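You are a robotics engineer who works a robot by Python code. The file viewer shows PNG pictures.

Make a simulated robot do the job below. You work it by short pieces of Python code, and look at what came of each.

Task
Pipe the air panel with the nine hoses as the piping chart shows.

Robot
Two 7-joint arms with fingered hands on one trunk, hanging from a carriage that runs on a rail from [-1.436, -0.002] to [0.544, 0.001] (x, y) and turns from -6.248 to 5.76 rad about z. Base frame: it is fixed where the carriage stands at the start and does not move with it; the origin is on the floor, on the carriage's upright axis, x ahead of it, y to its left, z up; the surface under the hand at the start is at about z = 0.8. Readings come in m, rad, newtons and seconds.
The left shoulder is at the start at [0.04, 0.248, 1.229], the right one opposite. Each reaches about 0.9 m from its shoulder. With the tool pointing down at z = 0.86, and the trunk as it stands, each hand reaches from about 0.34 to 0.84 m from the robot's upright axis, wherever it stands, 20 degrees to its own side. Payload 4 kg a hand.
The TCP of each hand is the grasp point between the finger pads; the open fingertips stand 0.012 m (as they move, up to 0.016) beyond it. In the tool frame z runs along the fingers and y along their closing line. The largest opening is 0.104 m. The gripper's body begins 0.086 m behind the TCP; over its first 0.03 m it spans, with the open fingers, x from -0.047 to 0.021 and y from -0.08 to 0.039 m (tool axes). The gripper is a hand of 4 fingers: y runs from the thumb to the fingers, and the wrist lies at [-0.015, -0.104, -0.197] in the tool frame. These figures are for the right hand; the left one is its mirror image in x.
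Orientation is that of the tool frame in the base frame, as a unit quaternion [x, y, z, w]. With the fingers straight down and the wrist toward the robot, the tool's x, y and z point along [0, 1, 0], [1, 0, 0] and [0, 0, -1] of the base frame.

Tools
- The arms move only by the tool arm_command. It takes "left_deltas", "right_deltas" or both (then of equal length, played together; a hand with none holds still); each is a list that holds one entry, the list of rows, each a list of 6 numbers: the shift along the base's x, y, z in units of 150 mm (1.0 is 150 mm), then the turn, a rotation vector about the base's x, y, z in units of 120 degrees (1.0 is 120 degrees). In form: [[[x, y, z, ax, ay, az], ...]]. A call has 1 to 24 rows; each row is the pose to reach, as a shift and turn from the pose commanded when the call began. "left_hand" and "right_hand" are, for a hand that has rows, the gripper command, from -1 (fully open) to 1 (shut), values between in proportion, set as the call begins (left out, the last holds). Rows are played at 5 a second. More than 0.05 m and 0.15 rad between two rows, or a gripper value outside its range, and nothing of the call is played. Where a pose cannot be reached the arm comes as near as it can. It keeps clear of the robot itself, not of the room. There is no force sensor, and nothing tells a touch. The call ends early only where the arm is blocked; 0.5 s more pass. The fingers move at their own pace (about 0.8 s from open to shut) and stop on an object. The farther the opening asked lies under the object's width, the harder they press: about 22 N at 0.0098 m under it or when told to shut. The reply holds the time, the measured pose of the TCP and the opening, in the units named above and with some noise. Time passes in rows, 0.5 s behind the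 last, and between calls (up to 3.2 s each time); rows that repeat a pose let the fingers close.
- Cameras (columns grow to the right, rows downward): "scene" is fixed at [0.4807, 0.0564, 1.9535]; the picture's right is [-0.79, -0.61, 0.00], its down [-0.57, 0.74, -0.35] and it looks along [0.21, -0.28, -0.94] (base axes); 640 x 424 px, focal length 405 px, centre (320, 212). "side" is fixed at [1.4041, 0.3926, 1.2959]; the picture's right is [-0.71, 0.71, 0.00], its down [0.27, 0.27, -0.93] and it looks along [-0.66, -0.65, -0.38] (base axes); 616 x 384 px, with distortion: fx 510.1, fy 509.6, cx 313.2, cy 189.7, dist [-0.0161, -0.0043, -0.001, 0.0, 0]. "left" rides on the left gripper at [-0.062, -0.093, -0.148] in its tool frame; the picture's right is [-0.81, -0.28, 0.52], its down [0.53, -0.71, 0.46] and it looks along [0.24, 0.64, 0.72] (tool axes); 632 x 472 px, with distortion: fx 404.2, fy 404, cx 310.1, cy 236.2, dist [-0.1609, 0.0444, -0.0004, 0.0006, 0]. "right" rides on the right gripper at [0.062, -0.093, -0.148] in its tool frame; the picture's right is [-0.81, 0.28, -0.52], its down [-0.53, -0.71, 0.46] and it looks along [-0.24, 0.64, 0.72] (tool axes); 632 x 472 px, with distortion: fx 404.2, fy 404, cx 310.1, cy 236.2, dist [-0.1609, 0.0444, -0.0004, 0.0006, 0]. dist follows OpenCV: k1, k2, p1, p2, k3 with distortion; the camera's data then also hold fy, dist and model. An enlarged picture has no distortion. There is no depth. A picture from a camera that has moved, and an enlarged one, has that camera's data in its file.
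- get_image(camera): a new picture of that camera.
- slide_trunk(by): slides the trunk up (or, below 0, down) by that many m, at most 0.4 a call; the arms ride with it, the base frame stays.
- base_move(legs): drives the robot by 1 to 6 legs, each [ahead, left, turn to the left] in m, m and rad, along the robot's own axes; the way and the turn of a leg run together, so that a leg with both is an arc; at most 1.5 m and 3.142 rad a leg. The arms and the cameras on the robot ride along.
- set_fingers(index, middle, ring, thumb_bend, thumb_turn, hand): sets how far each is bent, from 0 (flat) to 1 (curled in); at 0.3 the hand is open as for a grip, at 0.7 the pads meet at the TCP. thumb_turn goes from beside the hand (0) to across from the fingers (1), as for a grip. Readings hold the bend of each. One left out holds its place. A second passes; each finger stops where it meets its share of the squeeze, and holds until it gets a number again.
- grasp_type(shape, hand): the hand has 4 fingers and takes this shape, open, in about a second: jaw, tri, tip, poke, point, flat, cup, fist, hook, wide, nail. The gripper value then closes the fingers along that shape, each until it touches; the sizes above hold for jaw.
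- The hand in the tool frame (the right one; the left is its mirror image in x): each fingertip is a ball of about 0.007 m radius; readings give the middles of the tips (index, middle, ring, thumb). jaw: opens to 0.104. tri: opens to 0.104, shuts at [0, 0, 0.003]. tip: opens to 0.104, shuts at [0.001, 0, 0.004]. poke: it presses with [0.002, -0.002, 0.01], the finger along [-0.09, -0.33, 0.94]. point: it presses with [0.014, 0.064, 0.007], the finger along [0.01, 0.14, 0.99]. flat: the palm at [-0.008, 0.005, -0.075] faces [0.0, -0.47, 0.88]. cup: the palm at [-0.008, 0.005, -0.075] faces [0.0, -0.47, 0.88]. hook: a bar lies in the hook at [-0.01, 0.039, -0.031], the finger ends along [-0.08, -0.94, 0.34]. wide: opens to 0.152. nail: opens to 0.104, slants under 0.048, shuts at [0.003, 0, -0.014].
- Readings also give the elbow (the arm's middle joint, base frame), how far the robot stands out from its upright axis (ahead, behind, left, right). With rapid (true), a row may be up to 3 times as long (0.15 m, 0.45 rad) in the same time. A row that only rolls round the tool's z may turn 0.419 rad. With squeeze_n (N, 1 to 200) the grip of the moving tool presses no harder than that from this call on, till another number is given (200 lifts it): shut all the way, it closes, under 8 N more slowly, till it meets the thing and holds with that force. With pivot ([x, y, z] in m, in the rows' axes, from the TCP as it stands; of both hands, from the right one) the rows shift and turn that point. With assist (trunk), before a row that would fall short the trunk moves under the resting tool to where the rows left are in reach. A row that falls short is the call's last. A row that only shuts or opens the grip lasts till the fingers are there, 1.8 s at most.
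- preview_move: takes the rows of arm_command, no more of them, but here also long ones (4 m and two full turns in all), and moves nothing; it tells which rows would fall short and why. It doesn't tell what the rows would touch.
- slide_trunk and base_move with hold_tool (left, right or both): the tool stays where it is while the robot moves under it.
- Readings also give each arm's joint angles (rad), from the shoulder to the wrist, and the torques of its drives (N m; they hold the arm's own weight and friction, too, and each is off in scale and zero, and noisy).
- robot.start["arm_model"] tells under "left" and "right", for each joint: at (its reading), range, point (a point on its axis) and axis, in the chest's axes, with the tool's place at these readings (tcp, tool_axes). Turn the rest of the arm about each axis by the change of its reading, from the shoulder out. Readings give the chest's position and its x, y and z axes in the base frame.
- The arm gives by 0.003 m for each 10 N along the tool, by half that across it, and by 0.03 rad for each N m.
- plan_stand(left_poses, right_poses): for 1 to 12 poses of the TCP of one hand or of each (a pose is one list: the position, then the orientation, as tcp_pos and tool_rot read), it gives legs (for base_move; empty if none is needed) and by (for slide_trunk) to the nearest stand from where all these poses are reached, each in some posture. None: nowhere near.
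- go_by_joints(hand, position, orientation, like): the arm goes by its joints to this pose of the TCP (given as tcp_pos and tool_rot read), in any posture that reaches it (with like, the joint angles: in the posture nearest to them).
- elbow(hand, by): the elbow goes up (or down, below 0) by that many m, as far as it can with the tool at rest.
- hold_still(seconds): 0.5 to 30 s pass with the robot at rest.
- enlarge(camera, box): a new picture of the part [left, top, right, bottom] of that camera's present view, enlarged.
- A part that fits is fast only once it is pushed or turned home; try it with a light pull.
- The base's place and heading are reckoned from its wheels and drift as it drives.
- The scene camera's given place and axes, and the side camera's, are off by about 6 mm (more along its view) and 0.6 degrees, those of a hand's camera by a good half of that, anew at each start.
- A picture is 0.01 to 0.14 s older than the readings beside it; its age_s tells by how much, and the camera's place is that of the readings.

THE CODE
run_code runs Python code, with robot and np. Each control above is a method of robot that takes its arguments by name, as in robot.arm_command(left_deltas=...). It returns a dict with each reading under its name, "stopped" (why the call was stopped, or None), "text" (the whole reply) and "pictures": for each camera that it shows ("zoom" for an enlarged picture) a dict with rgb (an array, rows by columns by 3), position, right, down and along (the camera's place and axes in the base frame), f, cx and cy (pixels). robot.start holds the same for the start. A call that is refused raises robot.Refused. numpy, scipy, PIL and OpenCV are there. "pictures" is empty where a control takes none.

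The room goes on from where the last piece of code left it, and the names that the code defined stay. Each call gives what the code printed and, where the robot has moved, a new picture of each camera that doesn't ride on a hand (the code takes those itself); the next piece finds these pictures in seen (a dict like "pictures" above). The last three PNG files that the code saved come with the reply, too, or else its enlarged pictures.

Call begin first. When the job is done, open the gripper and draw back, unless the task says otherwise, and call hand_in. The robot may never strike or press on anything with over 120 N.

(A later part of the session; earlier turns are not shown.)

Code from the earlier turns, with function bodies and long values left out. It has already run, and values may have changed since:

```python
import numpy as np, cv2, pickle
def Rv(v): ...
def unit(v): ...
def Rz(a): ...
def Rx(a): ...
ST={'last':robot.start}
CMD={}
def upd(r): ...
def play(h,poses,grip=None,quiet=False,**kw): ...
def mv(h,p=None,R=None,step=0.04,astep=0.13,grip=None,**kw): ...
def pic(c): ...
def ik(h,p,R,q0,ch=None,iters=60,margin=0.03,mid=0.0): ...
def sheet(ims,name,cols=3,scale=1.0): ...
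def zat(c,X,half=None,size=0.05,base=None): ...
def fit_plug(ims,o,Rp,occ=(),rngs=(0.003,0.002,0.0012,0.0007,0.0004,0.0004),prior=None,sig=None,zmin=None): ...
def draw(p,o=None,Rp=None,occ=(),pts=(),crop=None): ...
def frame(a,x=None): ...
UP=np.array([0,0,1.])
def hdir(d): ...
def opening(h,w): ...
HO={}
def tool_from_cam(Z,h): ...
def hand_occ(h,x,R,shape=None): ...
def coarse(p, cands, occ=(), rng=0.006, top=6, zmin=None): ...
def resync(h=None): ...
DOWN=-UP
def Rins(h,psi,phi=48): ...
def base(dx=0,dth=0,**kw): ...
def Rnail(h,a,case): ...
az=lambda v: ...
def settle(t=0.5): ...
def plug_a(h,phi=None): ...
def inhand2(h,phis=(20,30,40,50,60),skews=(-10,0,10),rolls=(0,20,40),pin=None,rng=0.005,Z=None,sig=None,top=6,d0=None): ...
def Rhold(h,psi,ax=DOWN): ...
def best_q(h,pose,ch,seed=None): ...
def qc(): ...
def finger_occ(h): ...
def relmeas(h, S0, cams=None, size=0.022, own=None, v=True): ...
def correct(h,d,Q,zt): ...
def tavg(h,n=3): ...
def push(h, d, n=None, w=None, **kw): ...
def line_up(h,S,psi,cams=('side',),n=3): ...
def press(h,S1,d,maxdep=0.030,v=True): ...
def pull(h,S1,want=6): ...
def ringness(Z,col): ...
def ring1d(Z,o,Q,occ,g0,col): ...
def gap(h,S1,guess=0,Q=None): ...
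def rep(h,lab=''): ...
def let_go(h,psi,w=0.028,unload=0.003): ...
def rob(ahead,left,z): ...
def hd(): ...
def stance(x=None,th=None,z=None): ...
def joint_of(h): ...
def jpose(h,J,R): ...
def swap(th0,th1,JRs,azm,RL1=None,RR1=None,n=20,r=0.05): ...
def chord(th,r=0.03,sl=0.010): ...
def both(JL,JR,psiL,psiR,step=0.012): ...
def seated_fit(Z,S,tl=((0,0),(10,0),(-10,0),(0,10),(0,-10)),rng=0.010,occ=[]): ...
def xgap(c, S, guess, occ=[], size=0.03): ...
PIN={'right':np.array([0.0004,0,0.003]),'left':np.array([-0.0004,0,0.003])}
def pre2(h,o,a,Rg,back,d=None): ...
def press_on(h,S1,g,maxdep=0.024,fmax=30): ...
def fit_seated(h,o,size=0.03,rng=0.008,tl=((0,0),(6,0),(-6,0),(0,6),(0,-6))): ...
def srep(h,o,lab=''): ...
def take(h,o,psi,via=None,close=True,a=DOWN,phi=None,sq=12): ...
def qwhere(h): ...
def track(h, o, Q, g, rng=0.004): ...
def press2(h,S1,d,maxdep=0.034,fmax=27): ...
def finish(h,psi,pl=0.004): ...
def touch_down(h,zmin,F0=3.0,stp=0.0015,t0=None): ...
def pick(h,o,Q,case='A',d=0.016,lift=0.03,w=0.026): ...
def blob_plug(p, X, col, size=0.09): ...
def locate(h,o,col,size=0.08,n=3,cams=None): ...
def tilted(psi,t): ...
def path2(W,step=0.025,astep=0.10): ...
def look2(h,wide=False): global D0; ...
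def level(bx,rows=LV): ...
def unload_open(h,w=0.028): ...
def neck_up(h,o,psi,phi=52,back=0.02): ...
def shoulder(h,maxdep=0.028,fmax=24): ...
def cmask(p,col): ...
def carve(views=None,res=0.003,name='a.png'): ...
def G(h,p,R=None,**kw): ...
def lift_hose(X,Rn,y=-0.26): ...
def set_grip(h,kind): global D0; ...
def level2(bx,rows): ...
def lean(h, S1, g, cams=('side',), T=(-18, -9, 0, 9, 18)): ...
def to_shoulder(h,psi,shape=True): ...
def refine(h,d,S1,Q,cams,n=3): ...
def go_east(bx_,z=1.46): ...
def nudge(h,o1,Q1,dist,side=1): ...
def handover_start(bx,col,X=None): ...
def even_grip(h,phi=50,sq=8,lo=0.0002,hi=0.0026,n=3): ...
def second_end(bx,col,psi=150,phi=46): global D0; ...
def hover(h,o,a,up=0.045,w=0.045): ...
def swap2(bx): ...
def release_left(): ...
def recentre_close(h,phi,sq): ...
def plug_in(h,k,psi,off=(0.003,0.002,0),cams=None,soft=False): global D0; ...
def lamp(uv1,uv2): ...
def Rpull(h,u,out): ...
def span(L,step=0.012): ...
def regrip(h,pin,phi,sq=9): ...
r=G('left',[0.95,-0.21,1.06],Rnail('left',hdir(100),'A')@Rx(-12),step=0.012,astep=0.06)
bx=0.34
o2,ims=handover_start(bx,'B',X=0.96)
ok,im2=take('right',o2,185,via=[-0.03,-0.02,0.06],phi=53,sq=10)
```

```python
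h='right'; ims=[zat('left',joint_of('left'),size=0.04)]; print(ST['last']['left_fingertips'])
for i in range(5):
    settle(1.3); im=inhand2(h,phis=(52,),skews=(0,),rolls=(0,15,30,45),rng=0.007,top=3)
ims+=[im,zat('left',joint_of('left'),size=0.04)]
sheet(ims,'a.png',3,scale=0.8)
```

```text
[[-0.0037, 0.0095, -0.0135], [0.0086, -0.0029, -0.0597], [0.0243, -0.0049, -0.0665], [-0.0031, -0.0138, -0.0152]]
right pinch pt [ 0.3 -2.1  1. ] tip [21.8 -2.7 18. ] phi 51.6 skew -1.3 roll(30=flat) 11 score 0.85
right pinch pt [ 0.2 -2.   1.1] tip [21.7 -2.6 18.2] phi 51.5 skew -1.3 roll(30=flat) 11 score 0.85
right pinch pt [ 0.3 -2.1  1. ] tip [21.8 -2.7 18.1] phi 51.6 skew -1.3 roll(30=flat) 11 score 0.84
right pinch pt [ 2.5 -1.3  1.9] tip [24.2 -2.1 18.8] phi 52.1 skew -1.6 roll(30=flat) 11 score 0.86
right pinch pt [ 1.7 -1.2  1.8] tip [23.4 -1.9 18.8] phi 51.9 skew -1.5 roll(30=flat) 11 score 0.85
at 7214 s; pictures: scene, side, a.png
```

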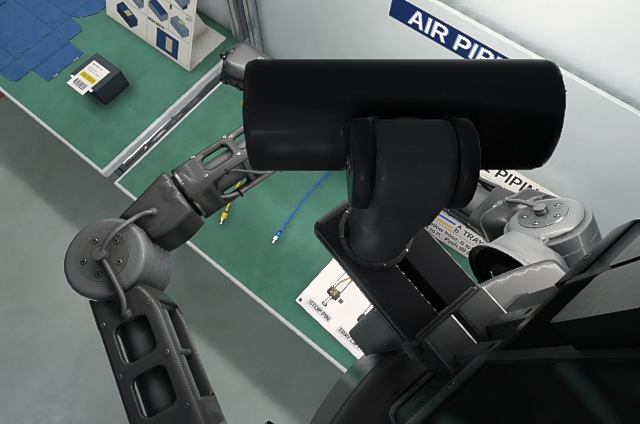

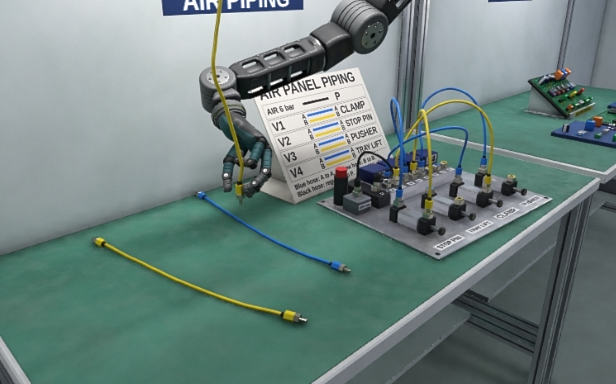

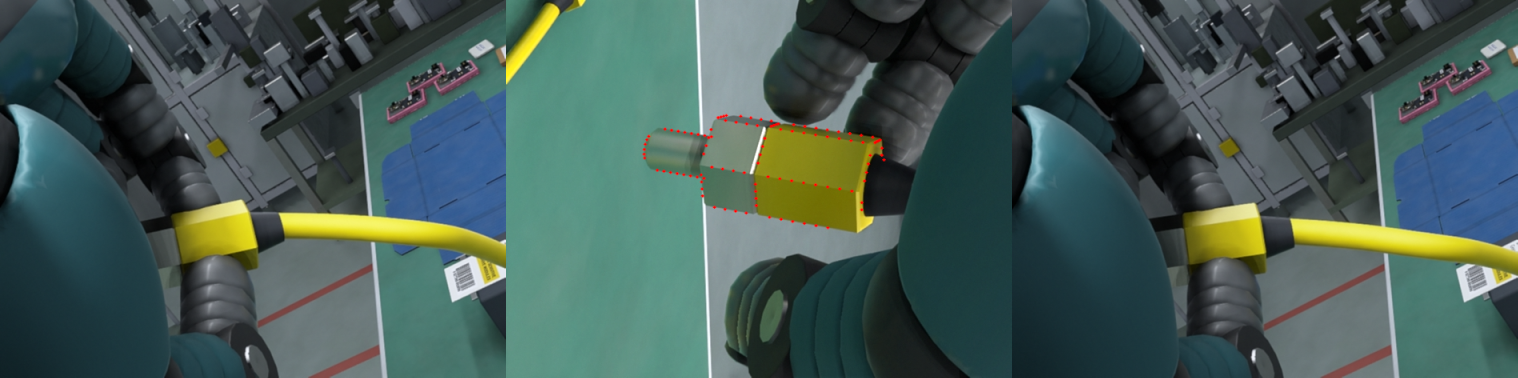

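```python
PIN[h]=np.array([0.0005,0,0.003])
ok,ims=recentre_close(h,53,10); print(ok,az(-CMD[h][1][:,2]),ST['last']['right_fingertips'],ST['last']['left_fingertips'])
sheet(ims+[zat('left',joint_of('left'),size=0.04)],'a.png',3,scale=0.8)
```

```text
right pinch pt [ 2.8 -2.   3.2] tip [24.9 -1.8 19.5] phi 53.4 skew 0.6 roll(30=flat) 30 score 0.85
right pinch pt [ 1.  -0.4  2.1] tip [23.  -0.2 18.6] phi 53.0 skew 0.4 roll(30=flat) 30 score 0.8
opening 0.0055 [[0.0085, 0.0114, 0.0043], [-0.009, 0.0069, 0.0038], [-0.0251, -0.004, -0.065], [0.0005, -0.0111, 0.0031]]
right pinch pt [ 1.6 -2.5  2.2] tip [20.3 -6.6 21.9] phi 43.7 skew -8.6 roll(30=flat) 44 score 0.8
True -173.7 [[0.0072, 0.0112, 0.004], [-0.0083, 0.007, 0.0042], [-0.0251, -0.004, -0.065], [0.0005, -0.0111, 0.0031]] [[-0.005, 0.0091, -0.0138], [0.0086, -0.0029, -0.0597], [0.0243, -0.0049, -0.0665], [-0.003, -0.0135, -0.0154]]
at 7224 s; pictures: scene, side, a.png
```

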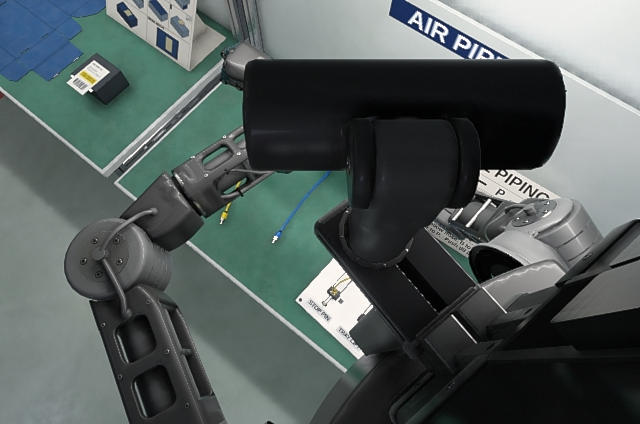

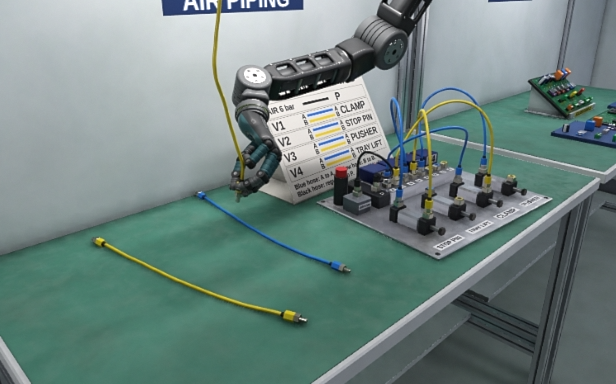

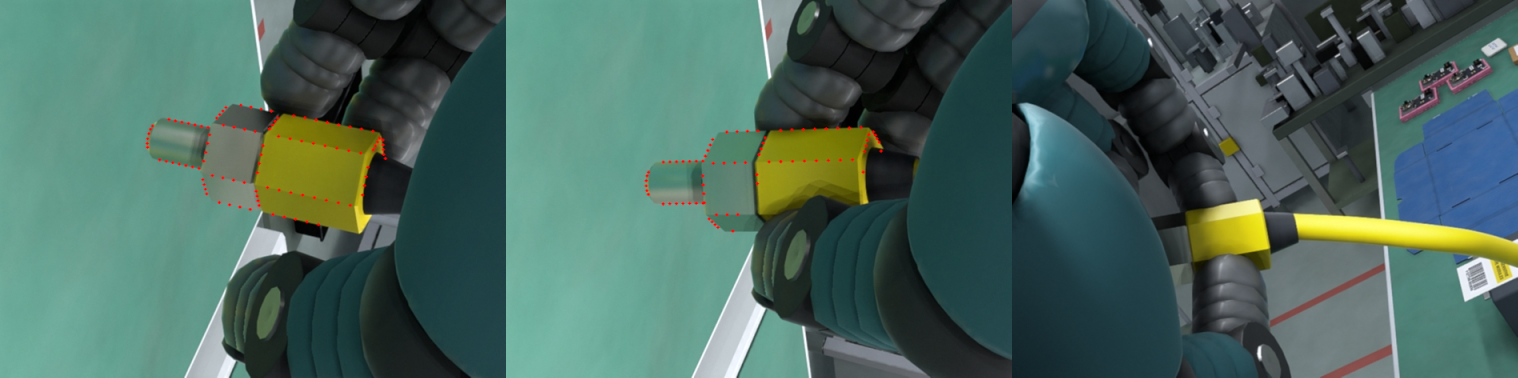

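```python
def wide_fit(h,o,size=0.04,rng=0.008):
    Zl=zat(h,o,size=size); Zs=zat('side',o,size=size); x,R=tool_from_cam(Zl,h); occ=hand_occ(h,x,R); C=[]
    for ax_ in (-0.4,-0.2,0,0.2,0.4):
        for ay_ in (-0.4,-0.2,0,0.2,0.4):
            a=unit([ax_,ay_,-1])
            for rl in (0,30): C.append((o+UP*0.018+a*0.018,frame(a,np.array([1.,0,0]))@Rz(rl)))
    F=[fit_plug([Zl],o_,Q_,occ,rngs=(0.002,0.0015,0.001,0.0007,0.0004,0.0004),sig=[0.004]*3+[0.25]*3) for s_,o_,Q_ in coarse(Zl,C,occ,rng,6)]
    F.sort(key=lambda r:-r[2]); o3,Q3,s=F[0]; print('wide',np.round(o3,4),np.round(Q3[:,2],2),round(s,2)); return o3,Q3,s,[draw(Zl,o3,Q3,occ),draw(Zs,o3,Q3)]
r=play('right',[CMD['right']]*2,grip=1.0,squeeze_n=8)
r=swap2(bx); out=[look2('right')]; print(r['right_fingertips'])
release_left(); r=upd(robot.elbow(hand='left',by=-0.16)); resync('left'); out.append(look2('right'))
o2,ims=locate('left',joint_of('right')+[0.06,0.07,-0.39],'B',0.095,n=2); print(o2,ST['last']['right_fingertips'])
if o2 is not None:
    o3,Q3,s,im3=wide_fit('left',o2); out+=im3
sheet(out+[pic('left')],'a.png',3,scale=0.8)
```

```text
right pinch pt [ 1.9 -2.7  1.6] tip [20.6 -7.6 21.2] phi 43.6 skew -10.3 roll(30=flat) 43 score 0.83
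[[0.009, 0.0115, 0.0037], [-0.0086, 0.0081, 0.005], [-0.0251, -0.004, -0.065], [-0.0004, -0.0105, 0.0033]]
released [[0.0088, 0.0114, 0.0041], [-0.0086, 0.0081, 0.005]]
[[0.0088, 0.0114, 0.0041], [-0.0086, 0.0081, 0.005]]
[0.967, 0.955, -1.698, 2.042, 0.26, -0.236, -0.34] [[0.009, 0.0121, 0.0036], [-0.0087, 0.007, 0.0039]]
right pinch pt [ 2.2 -2.6  0.9] tip [21.1 -7.  20.4] phi 44.2 skew -9.1 roll(30=flat) 40 score 0.92
  [ 0.8896 -0.2429  0.9357] [0.001, 0.001]
  [ 0.8919 -0.2238  0.9335] [0.001, 0.001]
[ 0.8908 -0.2334  0.9166] [[0.009, 0.0121, 0.0036], [-0.0087, 0.007, 0.0039], [-0.0251, -0.004, -0.065], [-0.0001, -0.011, 0.0025]]
wide [ 0.8825 -0.2146  0.9186] [-0.09  0.36 -0.93] 0.84
at 7246 s; pictures: scene, side, a.png
```

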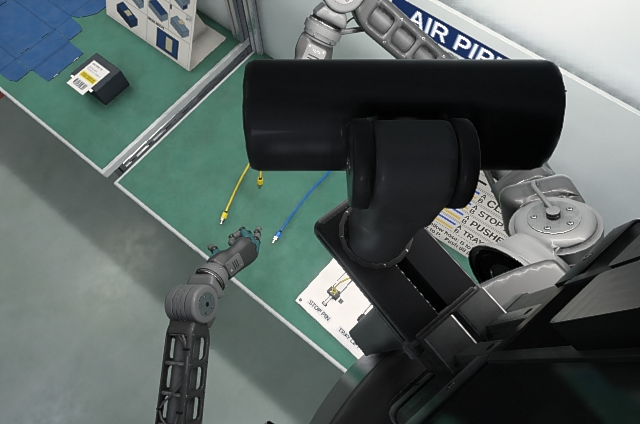

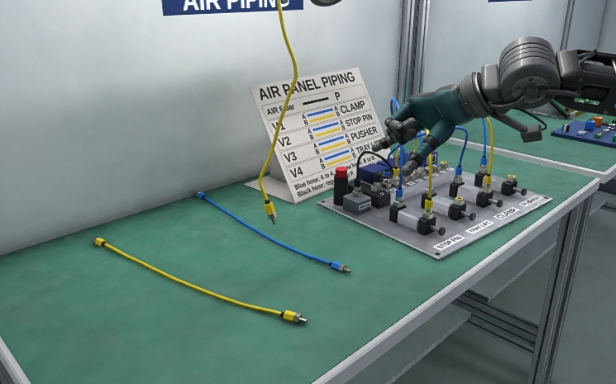

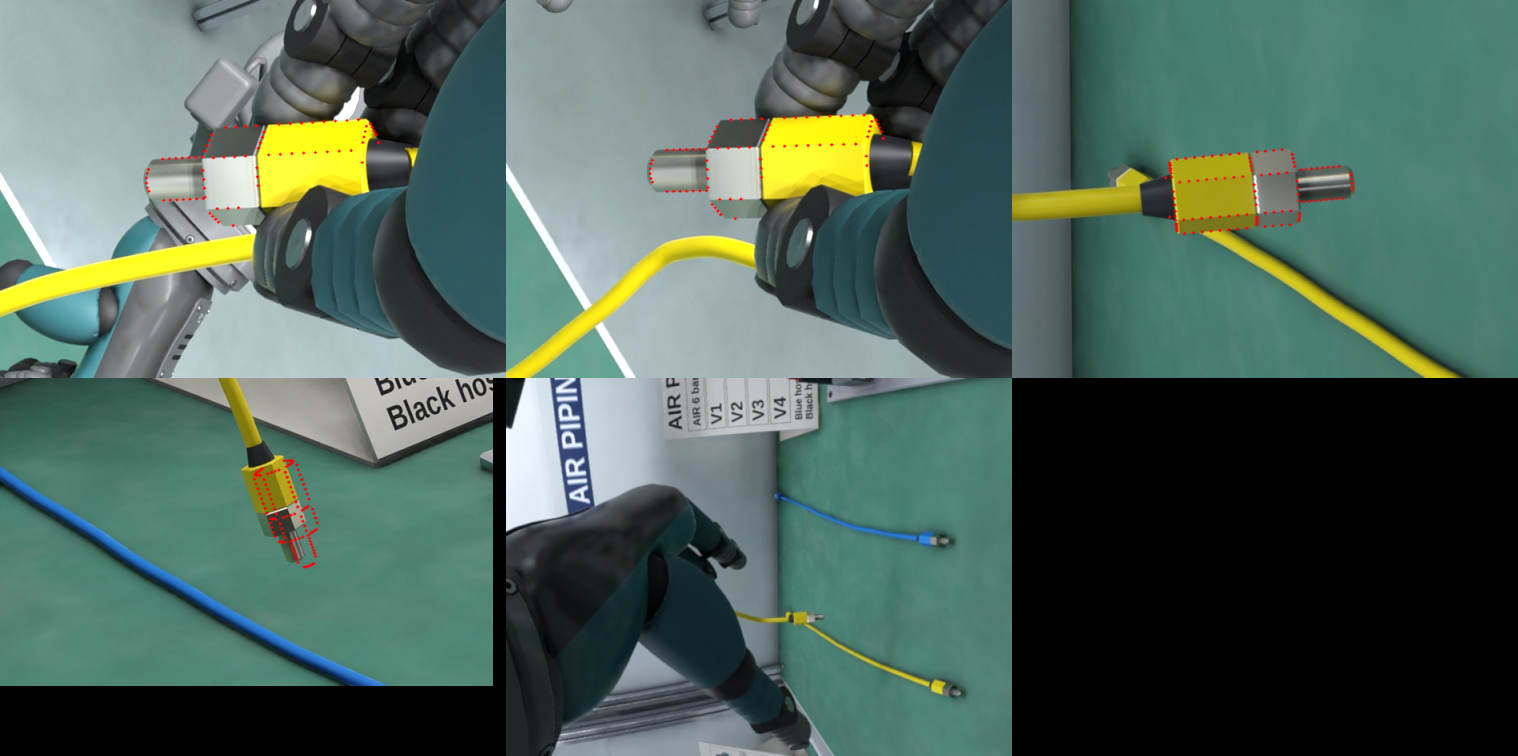

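```python
settle(3); set_grip('left','tip')
ok,im2=take('left',np.array([0.887,-0.222,0.918]),160,phi=56,sq=200,a=unit([-0.06,0.34,-0.93])); print(ok,ST['last']['right_fingertips'],ST['last']['left_fingertips'])
sheet(im2[-2:]+[look2('right')],'a.png',3,scale=0.8)
```

```text
[0.386, 0.035, -0.894, 1.417, 0.175, -0.871, -1.148] [0.218, 0.108]
air [ 0.8901 -0.2183  0.9192] moved [3.1 3.7 1.2] [-0.12  0.4  -0.91] score 0.8 corner az 18
spread [0.1 0.  0.1]
psi 153 o [ 0.8897 -0.2181  0.9196] [-0.12  0.4  -0.91]
left pinch pt [-2.7 -0.5  1.3] tip [-26.3   0.5  19.7] phi 52.0 skew 1.9 roll(30=flat) 34 score 0.88
left pinch pt [-0.  -1.7  3.1] tip [-24.9  -1.9  19.8] phi 56.1 skew -0.5 roll(30=flat) 34 score 0.9
opening 0.009 [[-0.001, 0.0117, 0.0047], [0.0082, -0.0023, -0.0576], [0.0251, -0.0042, -0.065], [0.0002, -0.0122, 0.0015]]
left pinch pt [-0.2 -0.7  4. ] tip [-23.7  -2.7  22.7] phi 51.5 skew -3.9 roll(30=flat) 30 score 0.82
True [[0.0099, 0.0112, 0.005], [-0.0084, 0.0075, 0.0042], [-0.0251, -0.004, -0.065], [-0.0001, -0.011, 0.0025]] [[-0.001, 0.0117, 0.0047], [0.0082, -0.0023, -0.0576], [0.0251, -0.0042, -0.065], [0.0002, -0.0122, 0.0015]]
right pinch pt [ 2.8 -2.8  1.4] tip [21.9 -8.7 20.2] phi 45.6 skew -12.5 roll(30=flat) 41 score 0.88
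at 7265 s; pictures: scene, side, a.png
```

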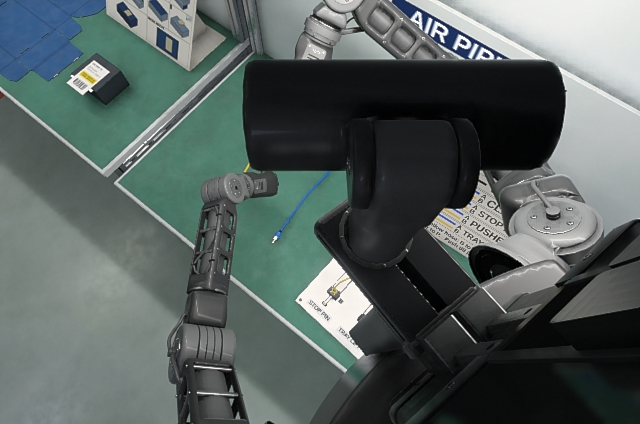

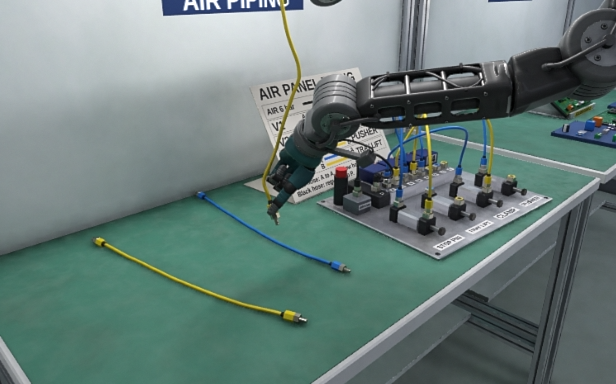

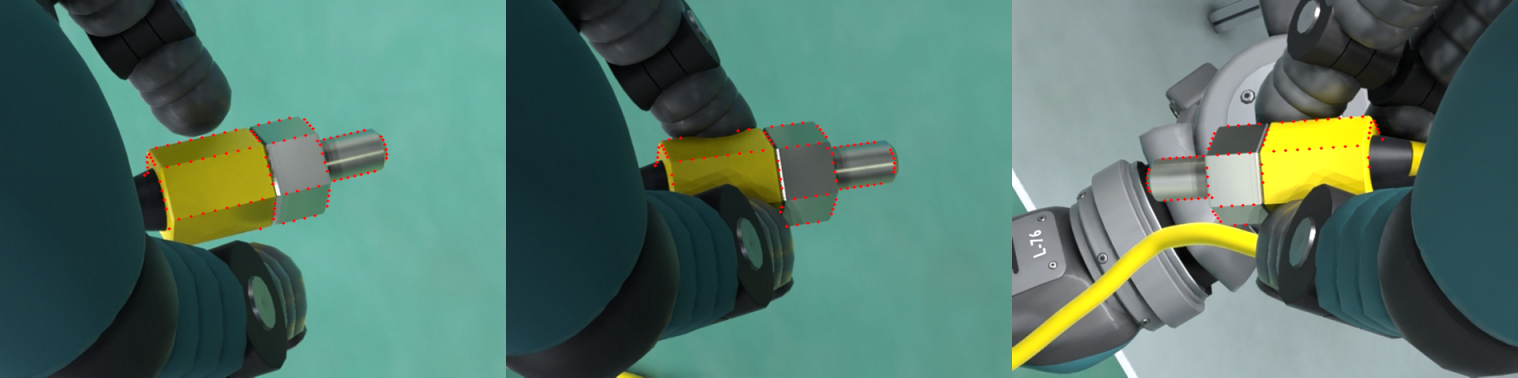

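```python
r=play('right',[CMD['right']]*2,grip=1.0,squeeze_n=7)
r=level2(bx,[([0.55,-0.12,1.02],153,0,[0.48,-0.31,1.25],205,15),([0.52,-0.06,1.09],150,0,[0.51,-0.34,1.19],195,5),([0.46,-0.06,1.16],148,0,[0.515,-0.295,1.155],180,0)])
ims=[look2('right'),look2('left')]; print(r['right_fingertips'],r['left_fingertips'],r['right_joint angles'],r['left_joint angles'],r['right_elbow'])
if r['right_elbow'][1]<-0.44:
    r=upd(robot.elbow(hand='right',by=-0.045)); resync('right'); print(r['right_elbow'])
sheet(ims+[zat('side',[0.83,-0.18,1.2],90)],'a.png',3,scale=0.8)
```

```text
right pinch pt [ 2.8 -1.4  2.3] tip [17.8 -9.8 23.8] phi 34.8 skew -17.8 roll(30=flat) 44 score 0.79
left pinch pt [-1.1 -1.3  3.4] tip [-25.9  -3.7  20.1] phi 56.1 skew -4.5 roll(30=flat) 32 score 0.75
[[0.0091, 0.0122, 0.0052], [-0.0089, 0.0072, 0.0042], [-0.0251, -0.004, -0.065], [-0.0008, -0.01, 0.0025]] [[-0.0015, 0.0113, 0.0032], [0.0082, -0.0015, -0.0598], [0.0251, -0.0042, -0.065], [-0.0012, -0.0122, 0.0028]] [0.227, 0.672, -0.36, 1.874, 1.318, -0.785, -1.517] [0.094, 0.634, -0.513, 2.22, 0.944, -0.836, -1.401] [0.3577, -0.4589, 1.2053]
[0.3627, -0.3919, 1.1594]
at 7273 s; pictures: scene, side, a.png
```

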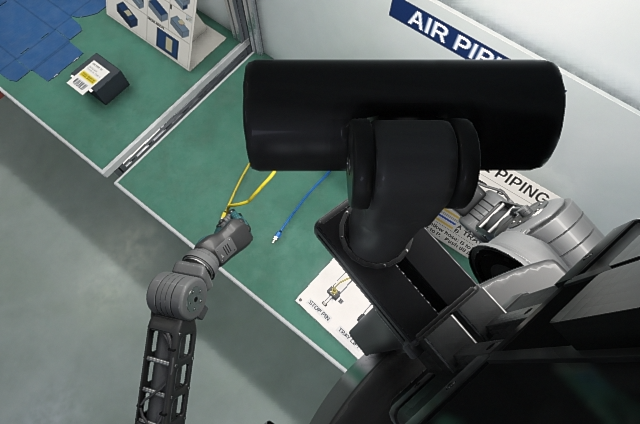

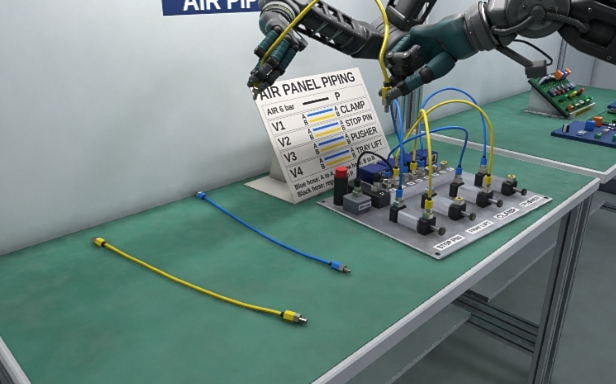

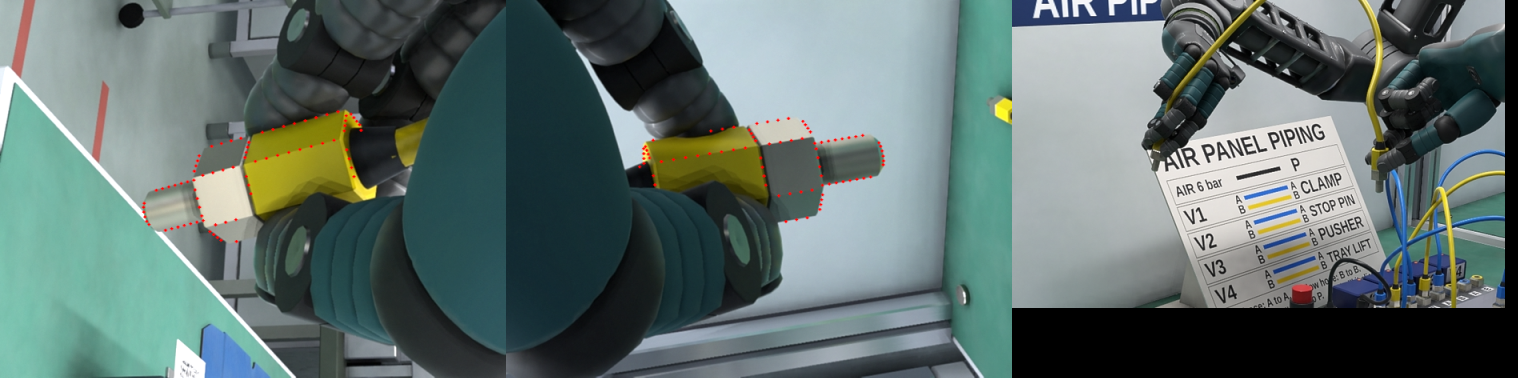

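```python
r=G('left',*jpose('left',[bx+0.545,-0.11,1.21],Rhold('left',148)),step=0.012); settle(1)
ims=[look2('right'),look2('left')]; print(r['right_fingertips'])
sheet(ims+[zat('side',[0.83,-0.18,1.2],90)],'a.png',3,scale=0.8)
```

```text
right pinch pt [ 3.5 -1.4  1.8] tip [ 15.4 -10.2  25. ] phi 27.2 skew -18.7 roll(30=flat) 48 score 0.8
left pinch pt [-0.2 -0.9  3. ] tip [-24.3  -6.   20.2] phi 54.4 skew -9.9 roll(30=flat) 30 score 0.82
[[0.0091, 0.0122, 0.0052], [-0.0087, 0.0048, 0.0029], [-0.0251, -0.004, -0.065], [-0.0008, -0.01, 0.0025]]
at 7276 s; pictures: scene, side, a.png
```

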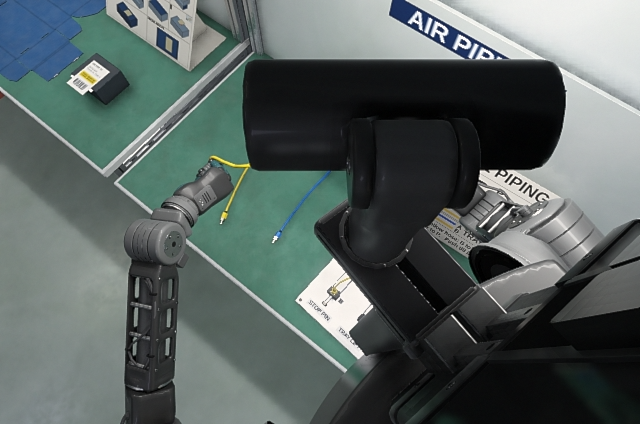

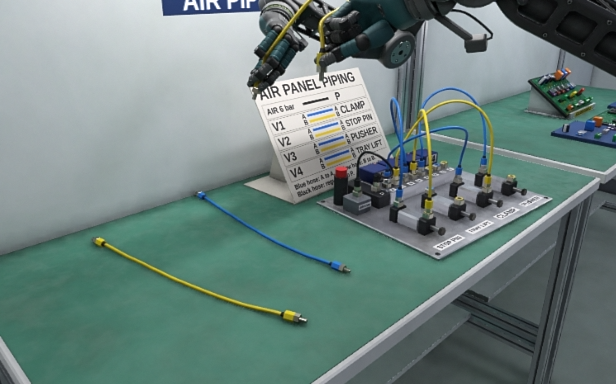

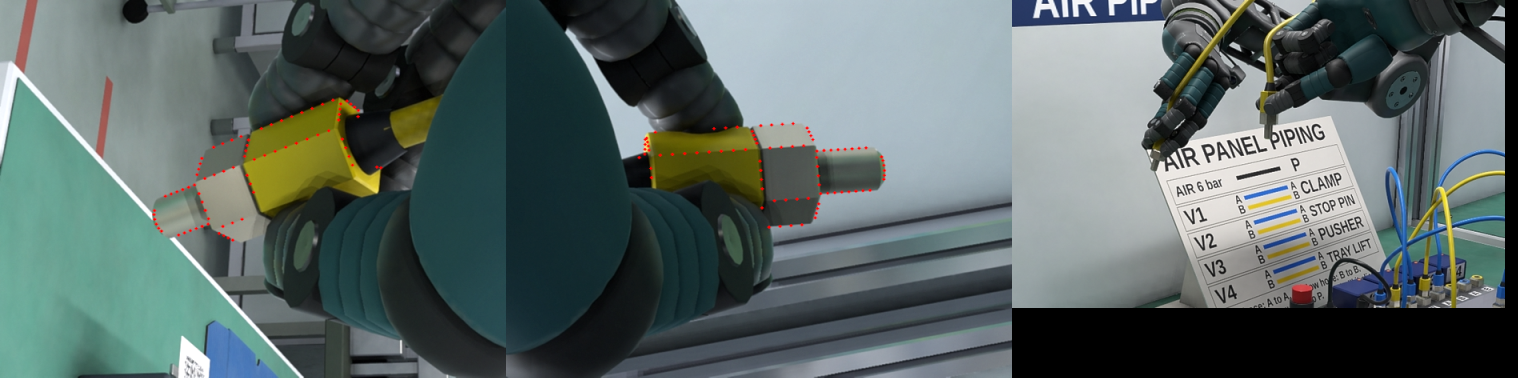

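```python
RL0=Rhold('left',148); q=np.array(ST['last']['left_joint angles'])
for axz in (-20,-35,-50):
    ax=hdir(axz); q=np.array(ST['last']['left_joint angles']); print('axis',axz)
    Js=[[0.885,-0.11,1.21],[0.90,-0.10,1.24],[0.92,-0.12,1.29],[0.91,-0.19,1.35]]
    for k in range(1,13):
        t=k/4; i=min(int(t-1e-9),2); J_=np.array(Js[i])+(np.array(Js[i+1])-Js[i])*(t-i); R_=Rv(ax*np.radians(46*t))@RL0
        q,e_=ik('left',*jpose('left',J_,R_),q)
        if k%2==0: print('  ',t,np.round(q,2),round(e_,4),np.round(R_@HO['left'][1][:,2],2),np.round(R_[:,1],2))
```

```text
axis -20
   0.5 [ 0.55  0.45 -0.66  2.02  0.72 -1.18 -1.27] 0.0001 [ 0.13  0.37 -0.92] [-0.41 -0.88 -0.23]
   1.0 [ 0.76  0.39 -0.84  1.97  0.56 -1.5  -1.29] 0.0 [ 0.25  0.68 -0.69] [-0.36 -0.73 -0.59]
   1.5 [ 0.98  0.27 -1.03  1.83  0.44 -1.78 -1.37] 0.0 [ 0.32  0.88 -0.36] [-0.26 -0.45 -0.85]
   2.0 [ 1.16  0.15 -1.22  1.65  0.35 -1.97 -1.51] 0.0 [0.34 0.94 0.03] [-0.13 -0.1  -0.99]
   2.5 [ 1.6  -0.05 -1.73  1.4   0.74 -1.97 -1.41] 0.0 [0.31 0.85 0.42] [ 0.01  0.27 -0.96]
   3.0 [ 1.79 -0.34 -2.08  1.14  0.94 -1.98 -1.57] 0.0 [0.23 0.63 0.74] [ 0.13  0.61 -0.78]
axis -35
   0.5 [ 0.48  0.47 -0.65  2.05  0.67 -1.07 -1.33] 0.0 [ 0.22  0.32 -0.92] [-0.41 -0.88 -0.22]
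   1.0 [ 0.64  0.45 -0.81  2.06  0.43 -1.31 -1.38] 0.0 [ 0.41  0.59 -0.69] [-0.32 -0.75 -0.58]
   1.5 [ 0.81  0.38 -0.99  2.    0.23 -1.52 -1.49] 0.0 [ 0.54  0.76 -0.36] [-0.15 -0.51 -0.84]
   2.0 [ 0.97  0.32 -1.18  1.91  0.06 -1.68 -1.64] 0.0 [0.57 0.82 0.03] [ 0.06 -0.21 -0.98]
   2.5 [ 1.12  0.18 -1.38  1.77 -0.09 -1.82 -1.8 ] 0.0 [0.52 0.74 0.42] [ 0.29  0.11 -0.95]
   3.0 [ 1.26  0.07 -1.56  1.62 -0.2  -1.89 -1.99] 0.0 [0.38 0.55 0.74] [ 0.49  0.4  -0.78]
axis -50
   0.5 [ 0.41  0.48 -0.63  2.06  0.66 -0.95 -1.4 ] 0.0 [ 0.3   0.25 -0.92] [-0.41 -0.89 -0.19]
   1.0 [ 0.48  0.5  -0.74  2.11  0.37 -1.05 -1.49] 0.0 [ 0.55  0.46 -0.69] [-0.3  -0.8  -0.52]
   1.5 [ 0.59  0.47 -0.89  2.09  0.09 -1.15 -1.61] 0.0 [ 0.72  0.6  -0.36] [-0.1  -0.63 -0.77]
   2.0 [ 0.69  0.46 -1.02  2.04 -0.15 -1.2  -1.76] 0.0 [0.77 0.64 0.03] [ 0.16 -0.41 -0.9 ]
   2.5 [ 0.8   0.38 -1.18  1.96 -0.39 -1.26 -1.92] 0.0 [0.69 0.58 0.42] [ 0.44 -0.18 -0.88]
   3.0 [ 0.92  0.33 -1.31  1.86 -0.57 -1.27 -2.09] 0.0 [0.51 0.43 0.74] [ 0.69  0.03 -0.72]
at 7276 s; pictures: none, as the robot has not moved
```

```python
HOtrue=HO['right']; a45=plug_a('right',45); HO['right']=(np.array([0.001,-0.001,0.003])+a45*0.0155,frame(a45,np.array([0,1.,0]))@Rz(30))
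ax=hdir(-50)
Ls=[([0.90,-0.10,1.24],46),([0.92,-0.12,1.29],92),([0.915,-0.17,1.335],125),([0.90,-0.20,1.36],148)]
Rs=[([0.81,-0.31,1.10],200,18),([0.78,-0.29,1.03],200,20),([0.81,-0.27,0.99],192,10),([0.85,-0.26,0.975],185,0)]
WUP=[(jpose('left',JL,Rv(ax*np.radians(t))@RL0),jpose('right',JR,Rhold('right',p_,tilted(p_,tt)))) for (JL,t),(JR,p_,tt) in zip(Ls,Rs)]
r=path2(WUP[:2],step=0.018,astep=0.1); print(r['right_fingertips'],r['left_fingertips'])
r=path2(WUP[2:],step=0.018,astep=0.1); print(r['right_fingertips'],r['left_fingertips'],r['left_joint angles'],r['right_joint angles'],qc())
HO['right']=HOtrue
ims=[look2('right',wide=True),look2('left')]
sheet(ims+[zat('side',[0.87,-0.24,1.12],90),pic('left')],'a.png',2,scale=0.9)
```

```text
[[0.0091, 0.0122, 0.0052], [-0.0085, 0.0038, 0.0015], [-0.0251, -0.004, -0.065], [-0.0017, -0.0088, 0.003]] [[-0.0015, 0.0113, 0.0032], [0.0082, -0.0015, -0.0598], [0.0251, -0.0042, -0.065], [0.0031, -0.0103, 0.0022]]
[[0.0091, 0.0122, 0.0052], [-0.0085, 0.0038, 0.0015], [-0.0251, -0.004, -0.065], [-0.0017, -0.0088, 0.003]] [[-0.0015, 0.0113, 0.0032], [0.0082, -0.0015, -0.0598], [0.0251, -0.0042, -0.065], [0.0054, -0.0098, 0.0009]] [0.951, 0.323, -1.363, 1.843, -0.663, -1.276, -2.18] [0.202, 0.368, -0.36, 1.44, 1.278, -0.979, -2.201] [0.403, 0.151]
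right pinch pt [ 3.8 -1.2  2.4] tip [ 13.3 -10.   26.6] phi 21.4 skew -18.6 roll(30=flat) 51 score 0.74
left pinch pt [ 1.3 -0.2  2.4] tip [-20.5 -10.6  20.1] phi 50.9 skew -20.3 roll(30=flat) 23 score 0.83
at 7285 s; pictures: scene, side, a.png
```

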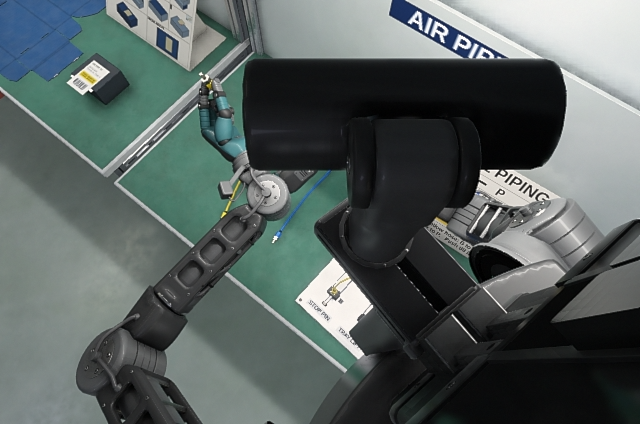

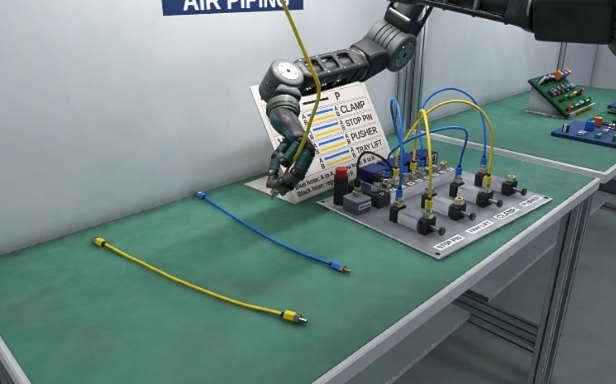

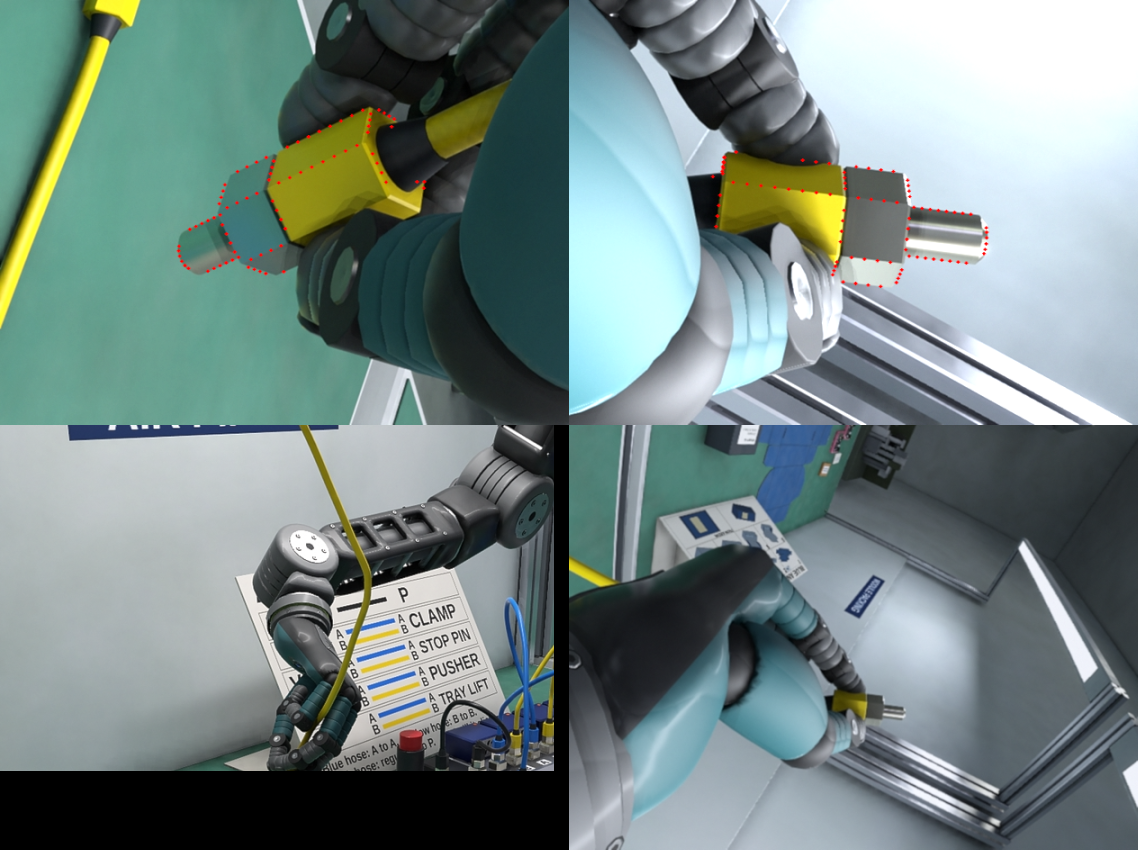

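```python
h='right'; mv(h,CMD[h][0]+DOWN*0.02+[0.015,0.01,0],step=0.008); look2('left')
play(h,[CMD[h]]*3,grip=opening(h,0.018),squeeze_n=200); play(h,[CMD[h]]*3,grip=opening(h,0.05)); look2('left')
x,R=CMD[h]; mv(h,x+hdir(215)*0.06+DOWN*0.01,step=0.012)
G('right',[bx+0.38,-0.35,1.08],Rins('right',185,48),step=0.03); upd(robot.grasp_type(shape='tip',hand='right')); play(h,[CMD[h]]*3,grip=opening(h,0.05))
im=look2('left'); print(ST['last']['left_fingertips'])
o2,ims=locate('right',joint_of('left')+[-0.03,-0.03,-0.43],'B',0.095,n=2); print(o2)
sheet([im]+ims+[zat('side',[0.87,-0.24,1.12],90)],'a.png',2,scale=0.9)
```

```text
left pinch pt [ 1.1 -0.5  2.6] tip [-21.4 -10.   20. ] phi 52.4 skew -18.4 roll(30=flat) 24 score 0.84
left pinch pt [1.6 0.3 3.4] tip [-21.3  -6.6  21.5] phi 51.7 skew -13.3 roll(30=flat) 29 score 0.83
left pinch pt [ 1.9 -0.1  3. ] tip [-21.  -10.5  19.4] phi 54.4 skew -20.3 roll(30=flat) 26 score 0.82
[[-0.001, 0.0106, 0.0039], [0.008, -0.0027, -0.0592], [0.0251, -0.0042, -0.065], [0.0049, -0.0102, 0.0019]]
  [ 0.7567 -0.2613  0.9647] [0.02, 0.02]
  [ 0.7573 -0.2603  0.964 ] [0.0203, 0.0203]
None
at 7303 s; pictures: scene, side, a.png
```

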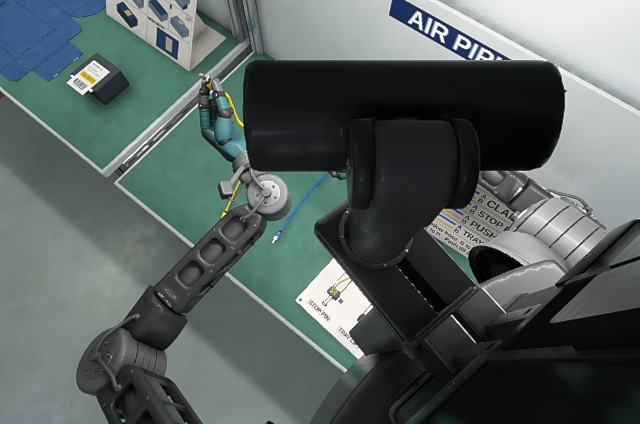

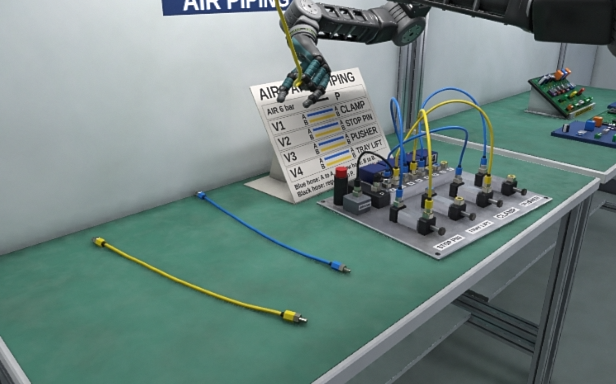

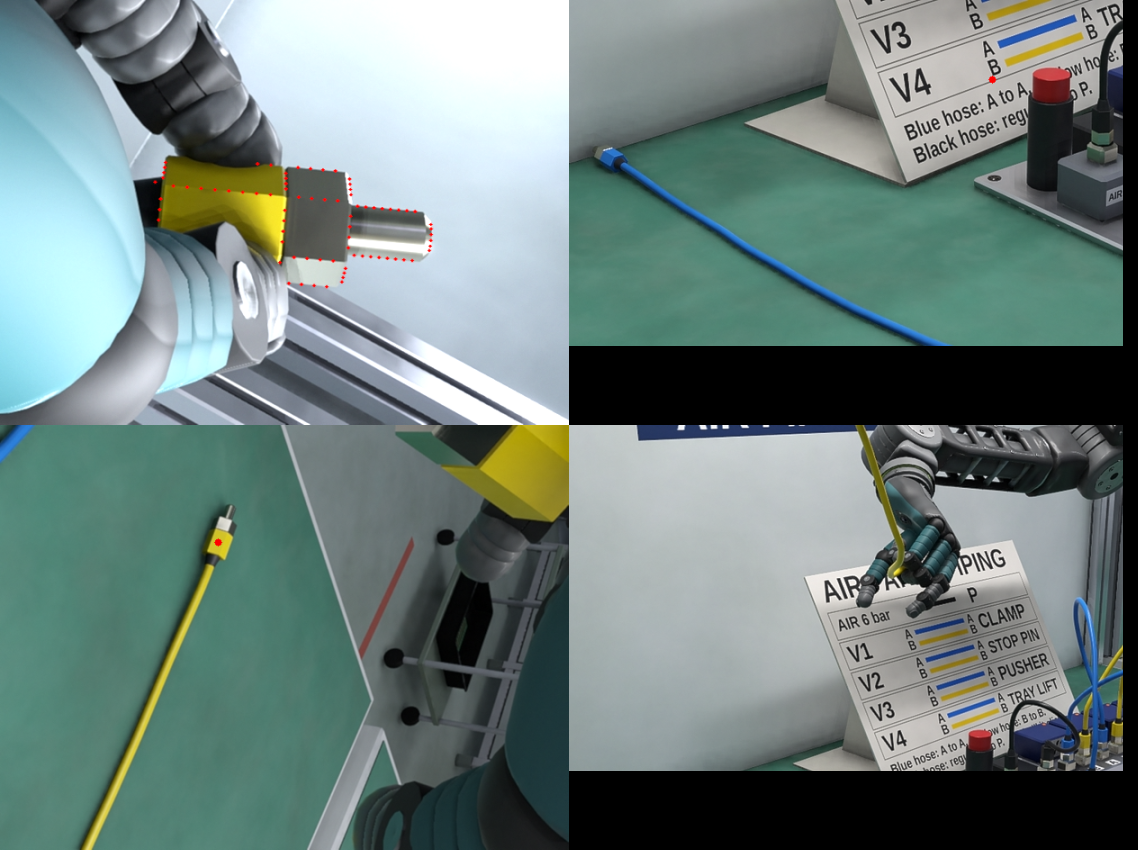

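```python
x,R=CMD['right']; print(x,ST['last']['right_fingertips'],joint_of('left'))
sheet([zat('side',x+UP*0.04,32),pic('right'),pic('left'),zat('side',x+[0.05,0.05,0.12],60)],'a.png',2,scale=1.1)
```

```text
[ 0.72 -0.35  1.08] [[-0.0005, 0.0341, 0.0034], [-0.0076, -0.0033, -0.046], [-0.025, -0.0064, -0.056], [-0.0007, -0.0352, 0.0031]] [ 0.9025 -0.2011  1.3574]
at 7303 s; pictures: a.png
```

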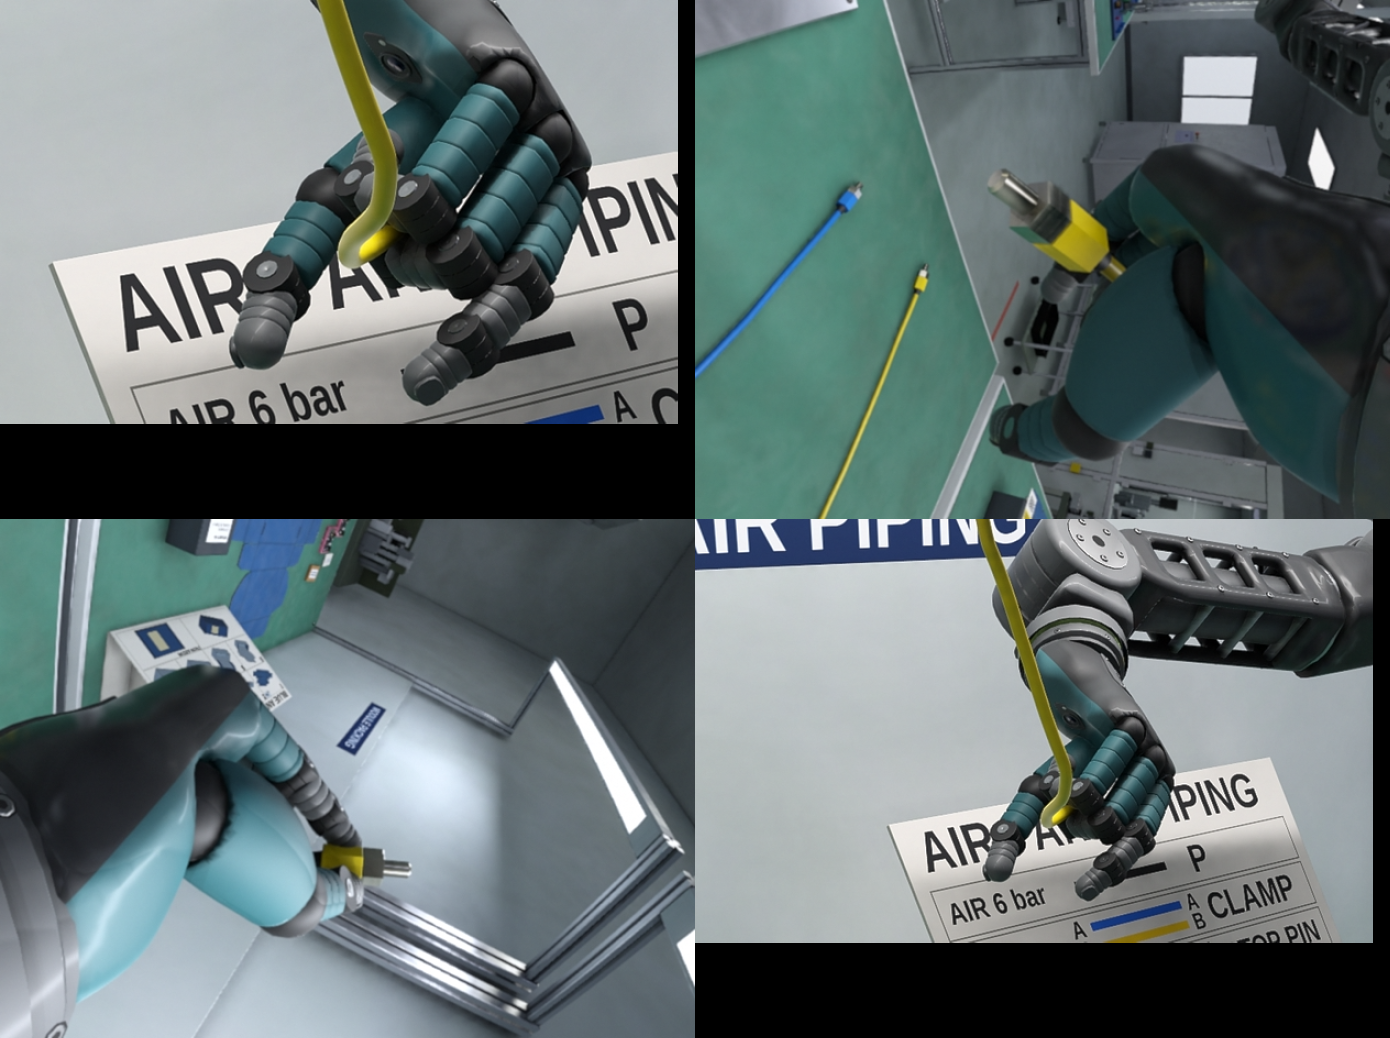

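```python
h='right'
G(h,[0.83,-0.26,0.99],step=0.02); look2('left')
upd(robot.grasp_type(shape='jaw',hand=h)); settle(1.0); print(ST['last']['right_fingertips'])
ims=[zat('side',CMD[h][0]+UP*0.03,45),pic('right')]
x,R=CMD[h]; mv(h,x+hdir(185)*0.05+DOWN*0.0,step=0.01); settle(1)
ims+=[zat('side',CMD[h][0]+UP*0.03,45),pic('right')]; look2('left')
sheet(ims,'a.png',2,scale=1.0)
```

```text
left pinch pt [ 1.9 -0.1  2.9] tip [-20.7 -10.6  19.6] phi 53.5 skew -20.5 roll(30=flat) 26 score 0.82
[[0.0053, 0.058, 0.0029], [-0.0113, 0.0604, 0.0037], [-0.0278, 0.0599, -0.0008], [0.0005, -0.0588, 0.002]]
left pinch pt [ 1.8 -0.2  2.6] tip [-20.4 -10.5  20. ] phi 52.1 skew -20.0 roll(30=flat) 25 score 0.82
at 7310 s; pictures: scene, side, a.png
```

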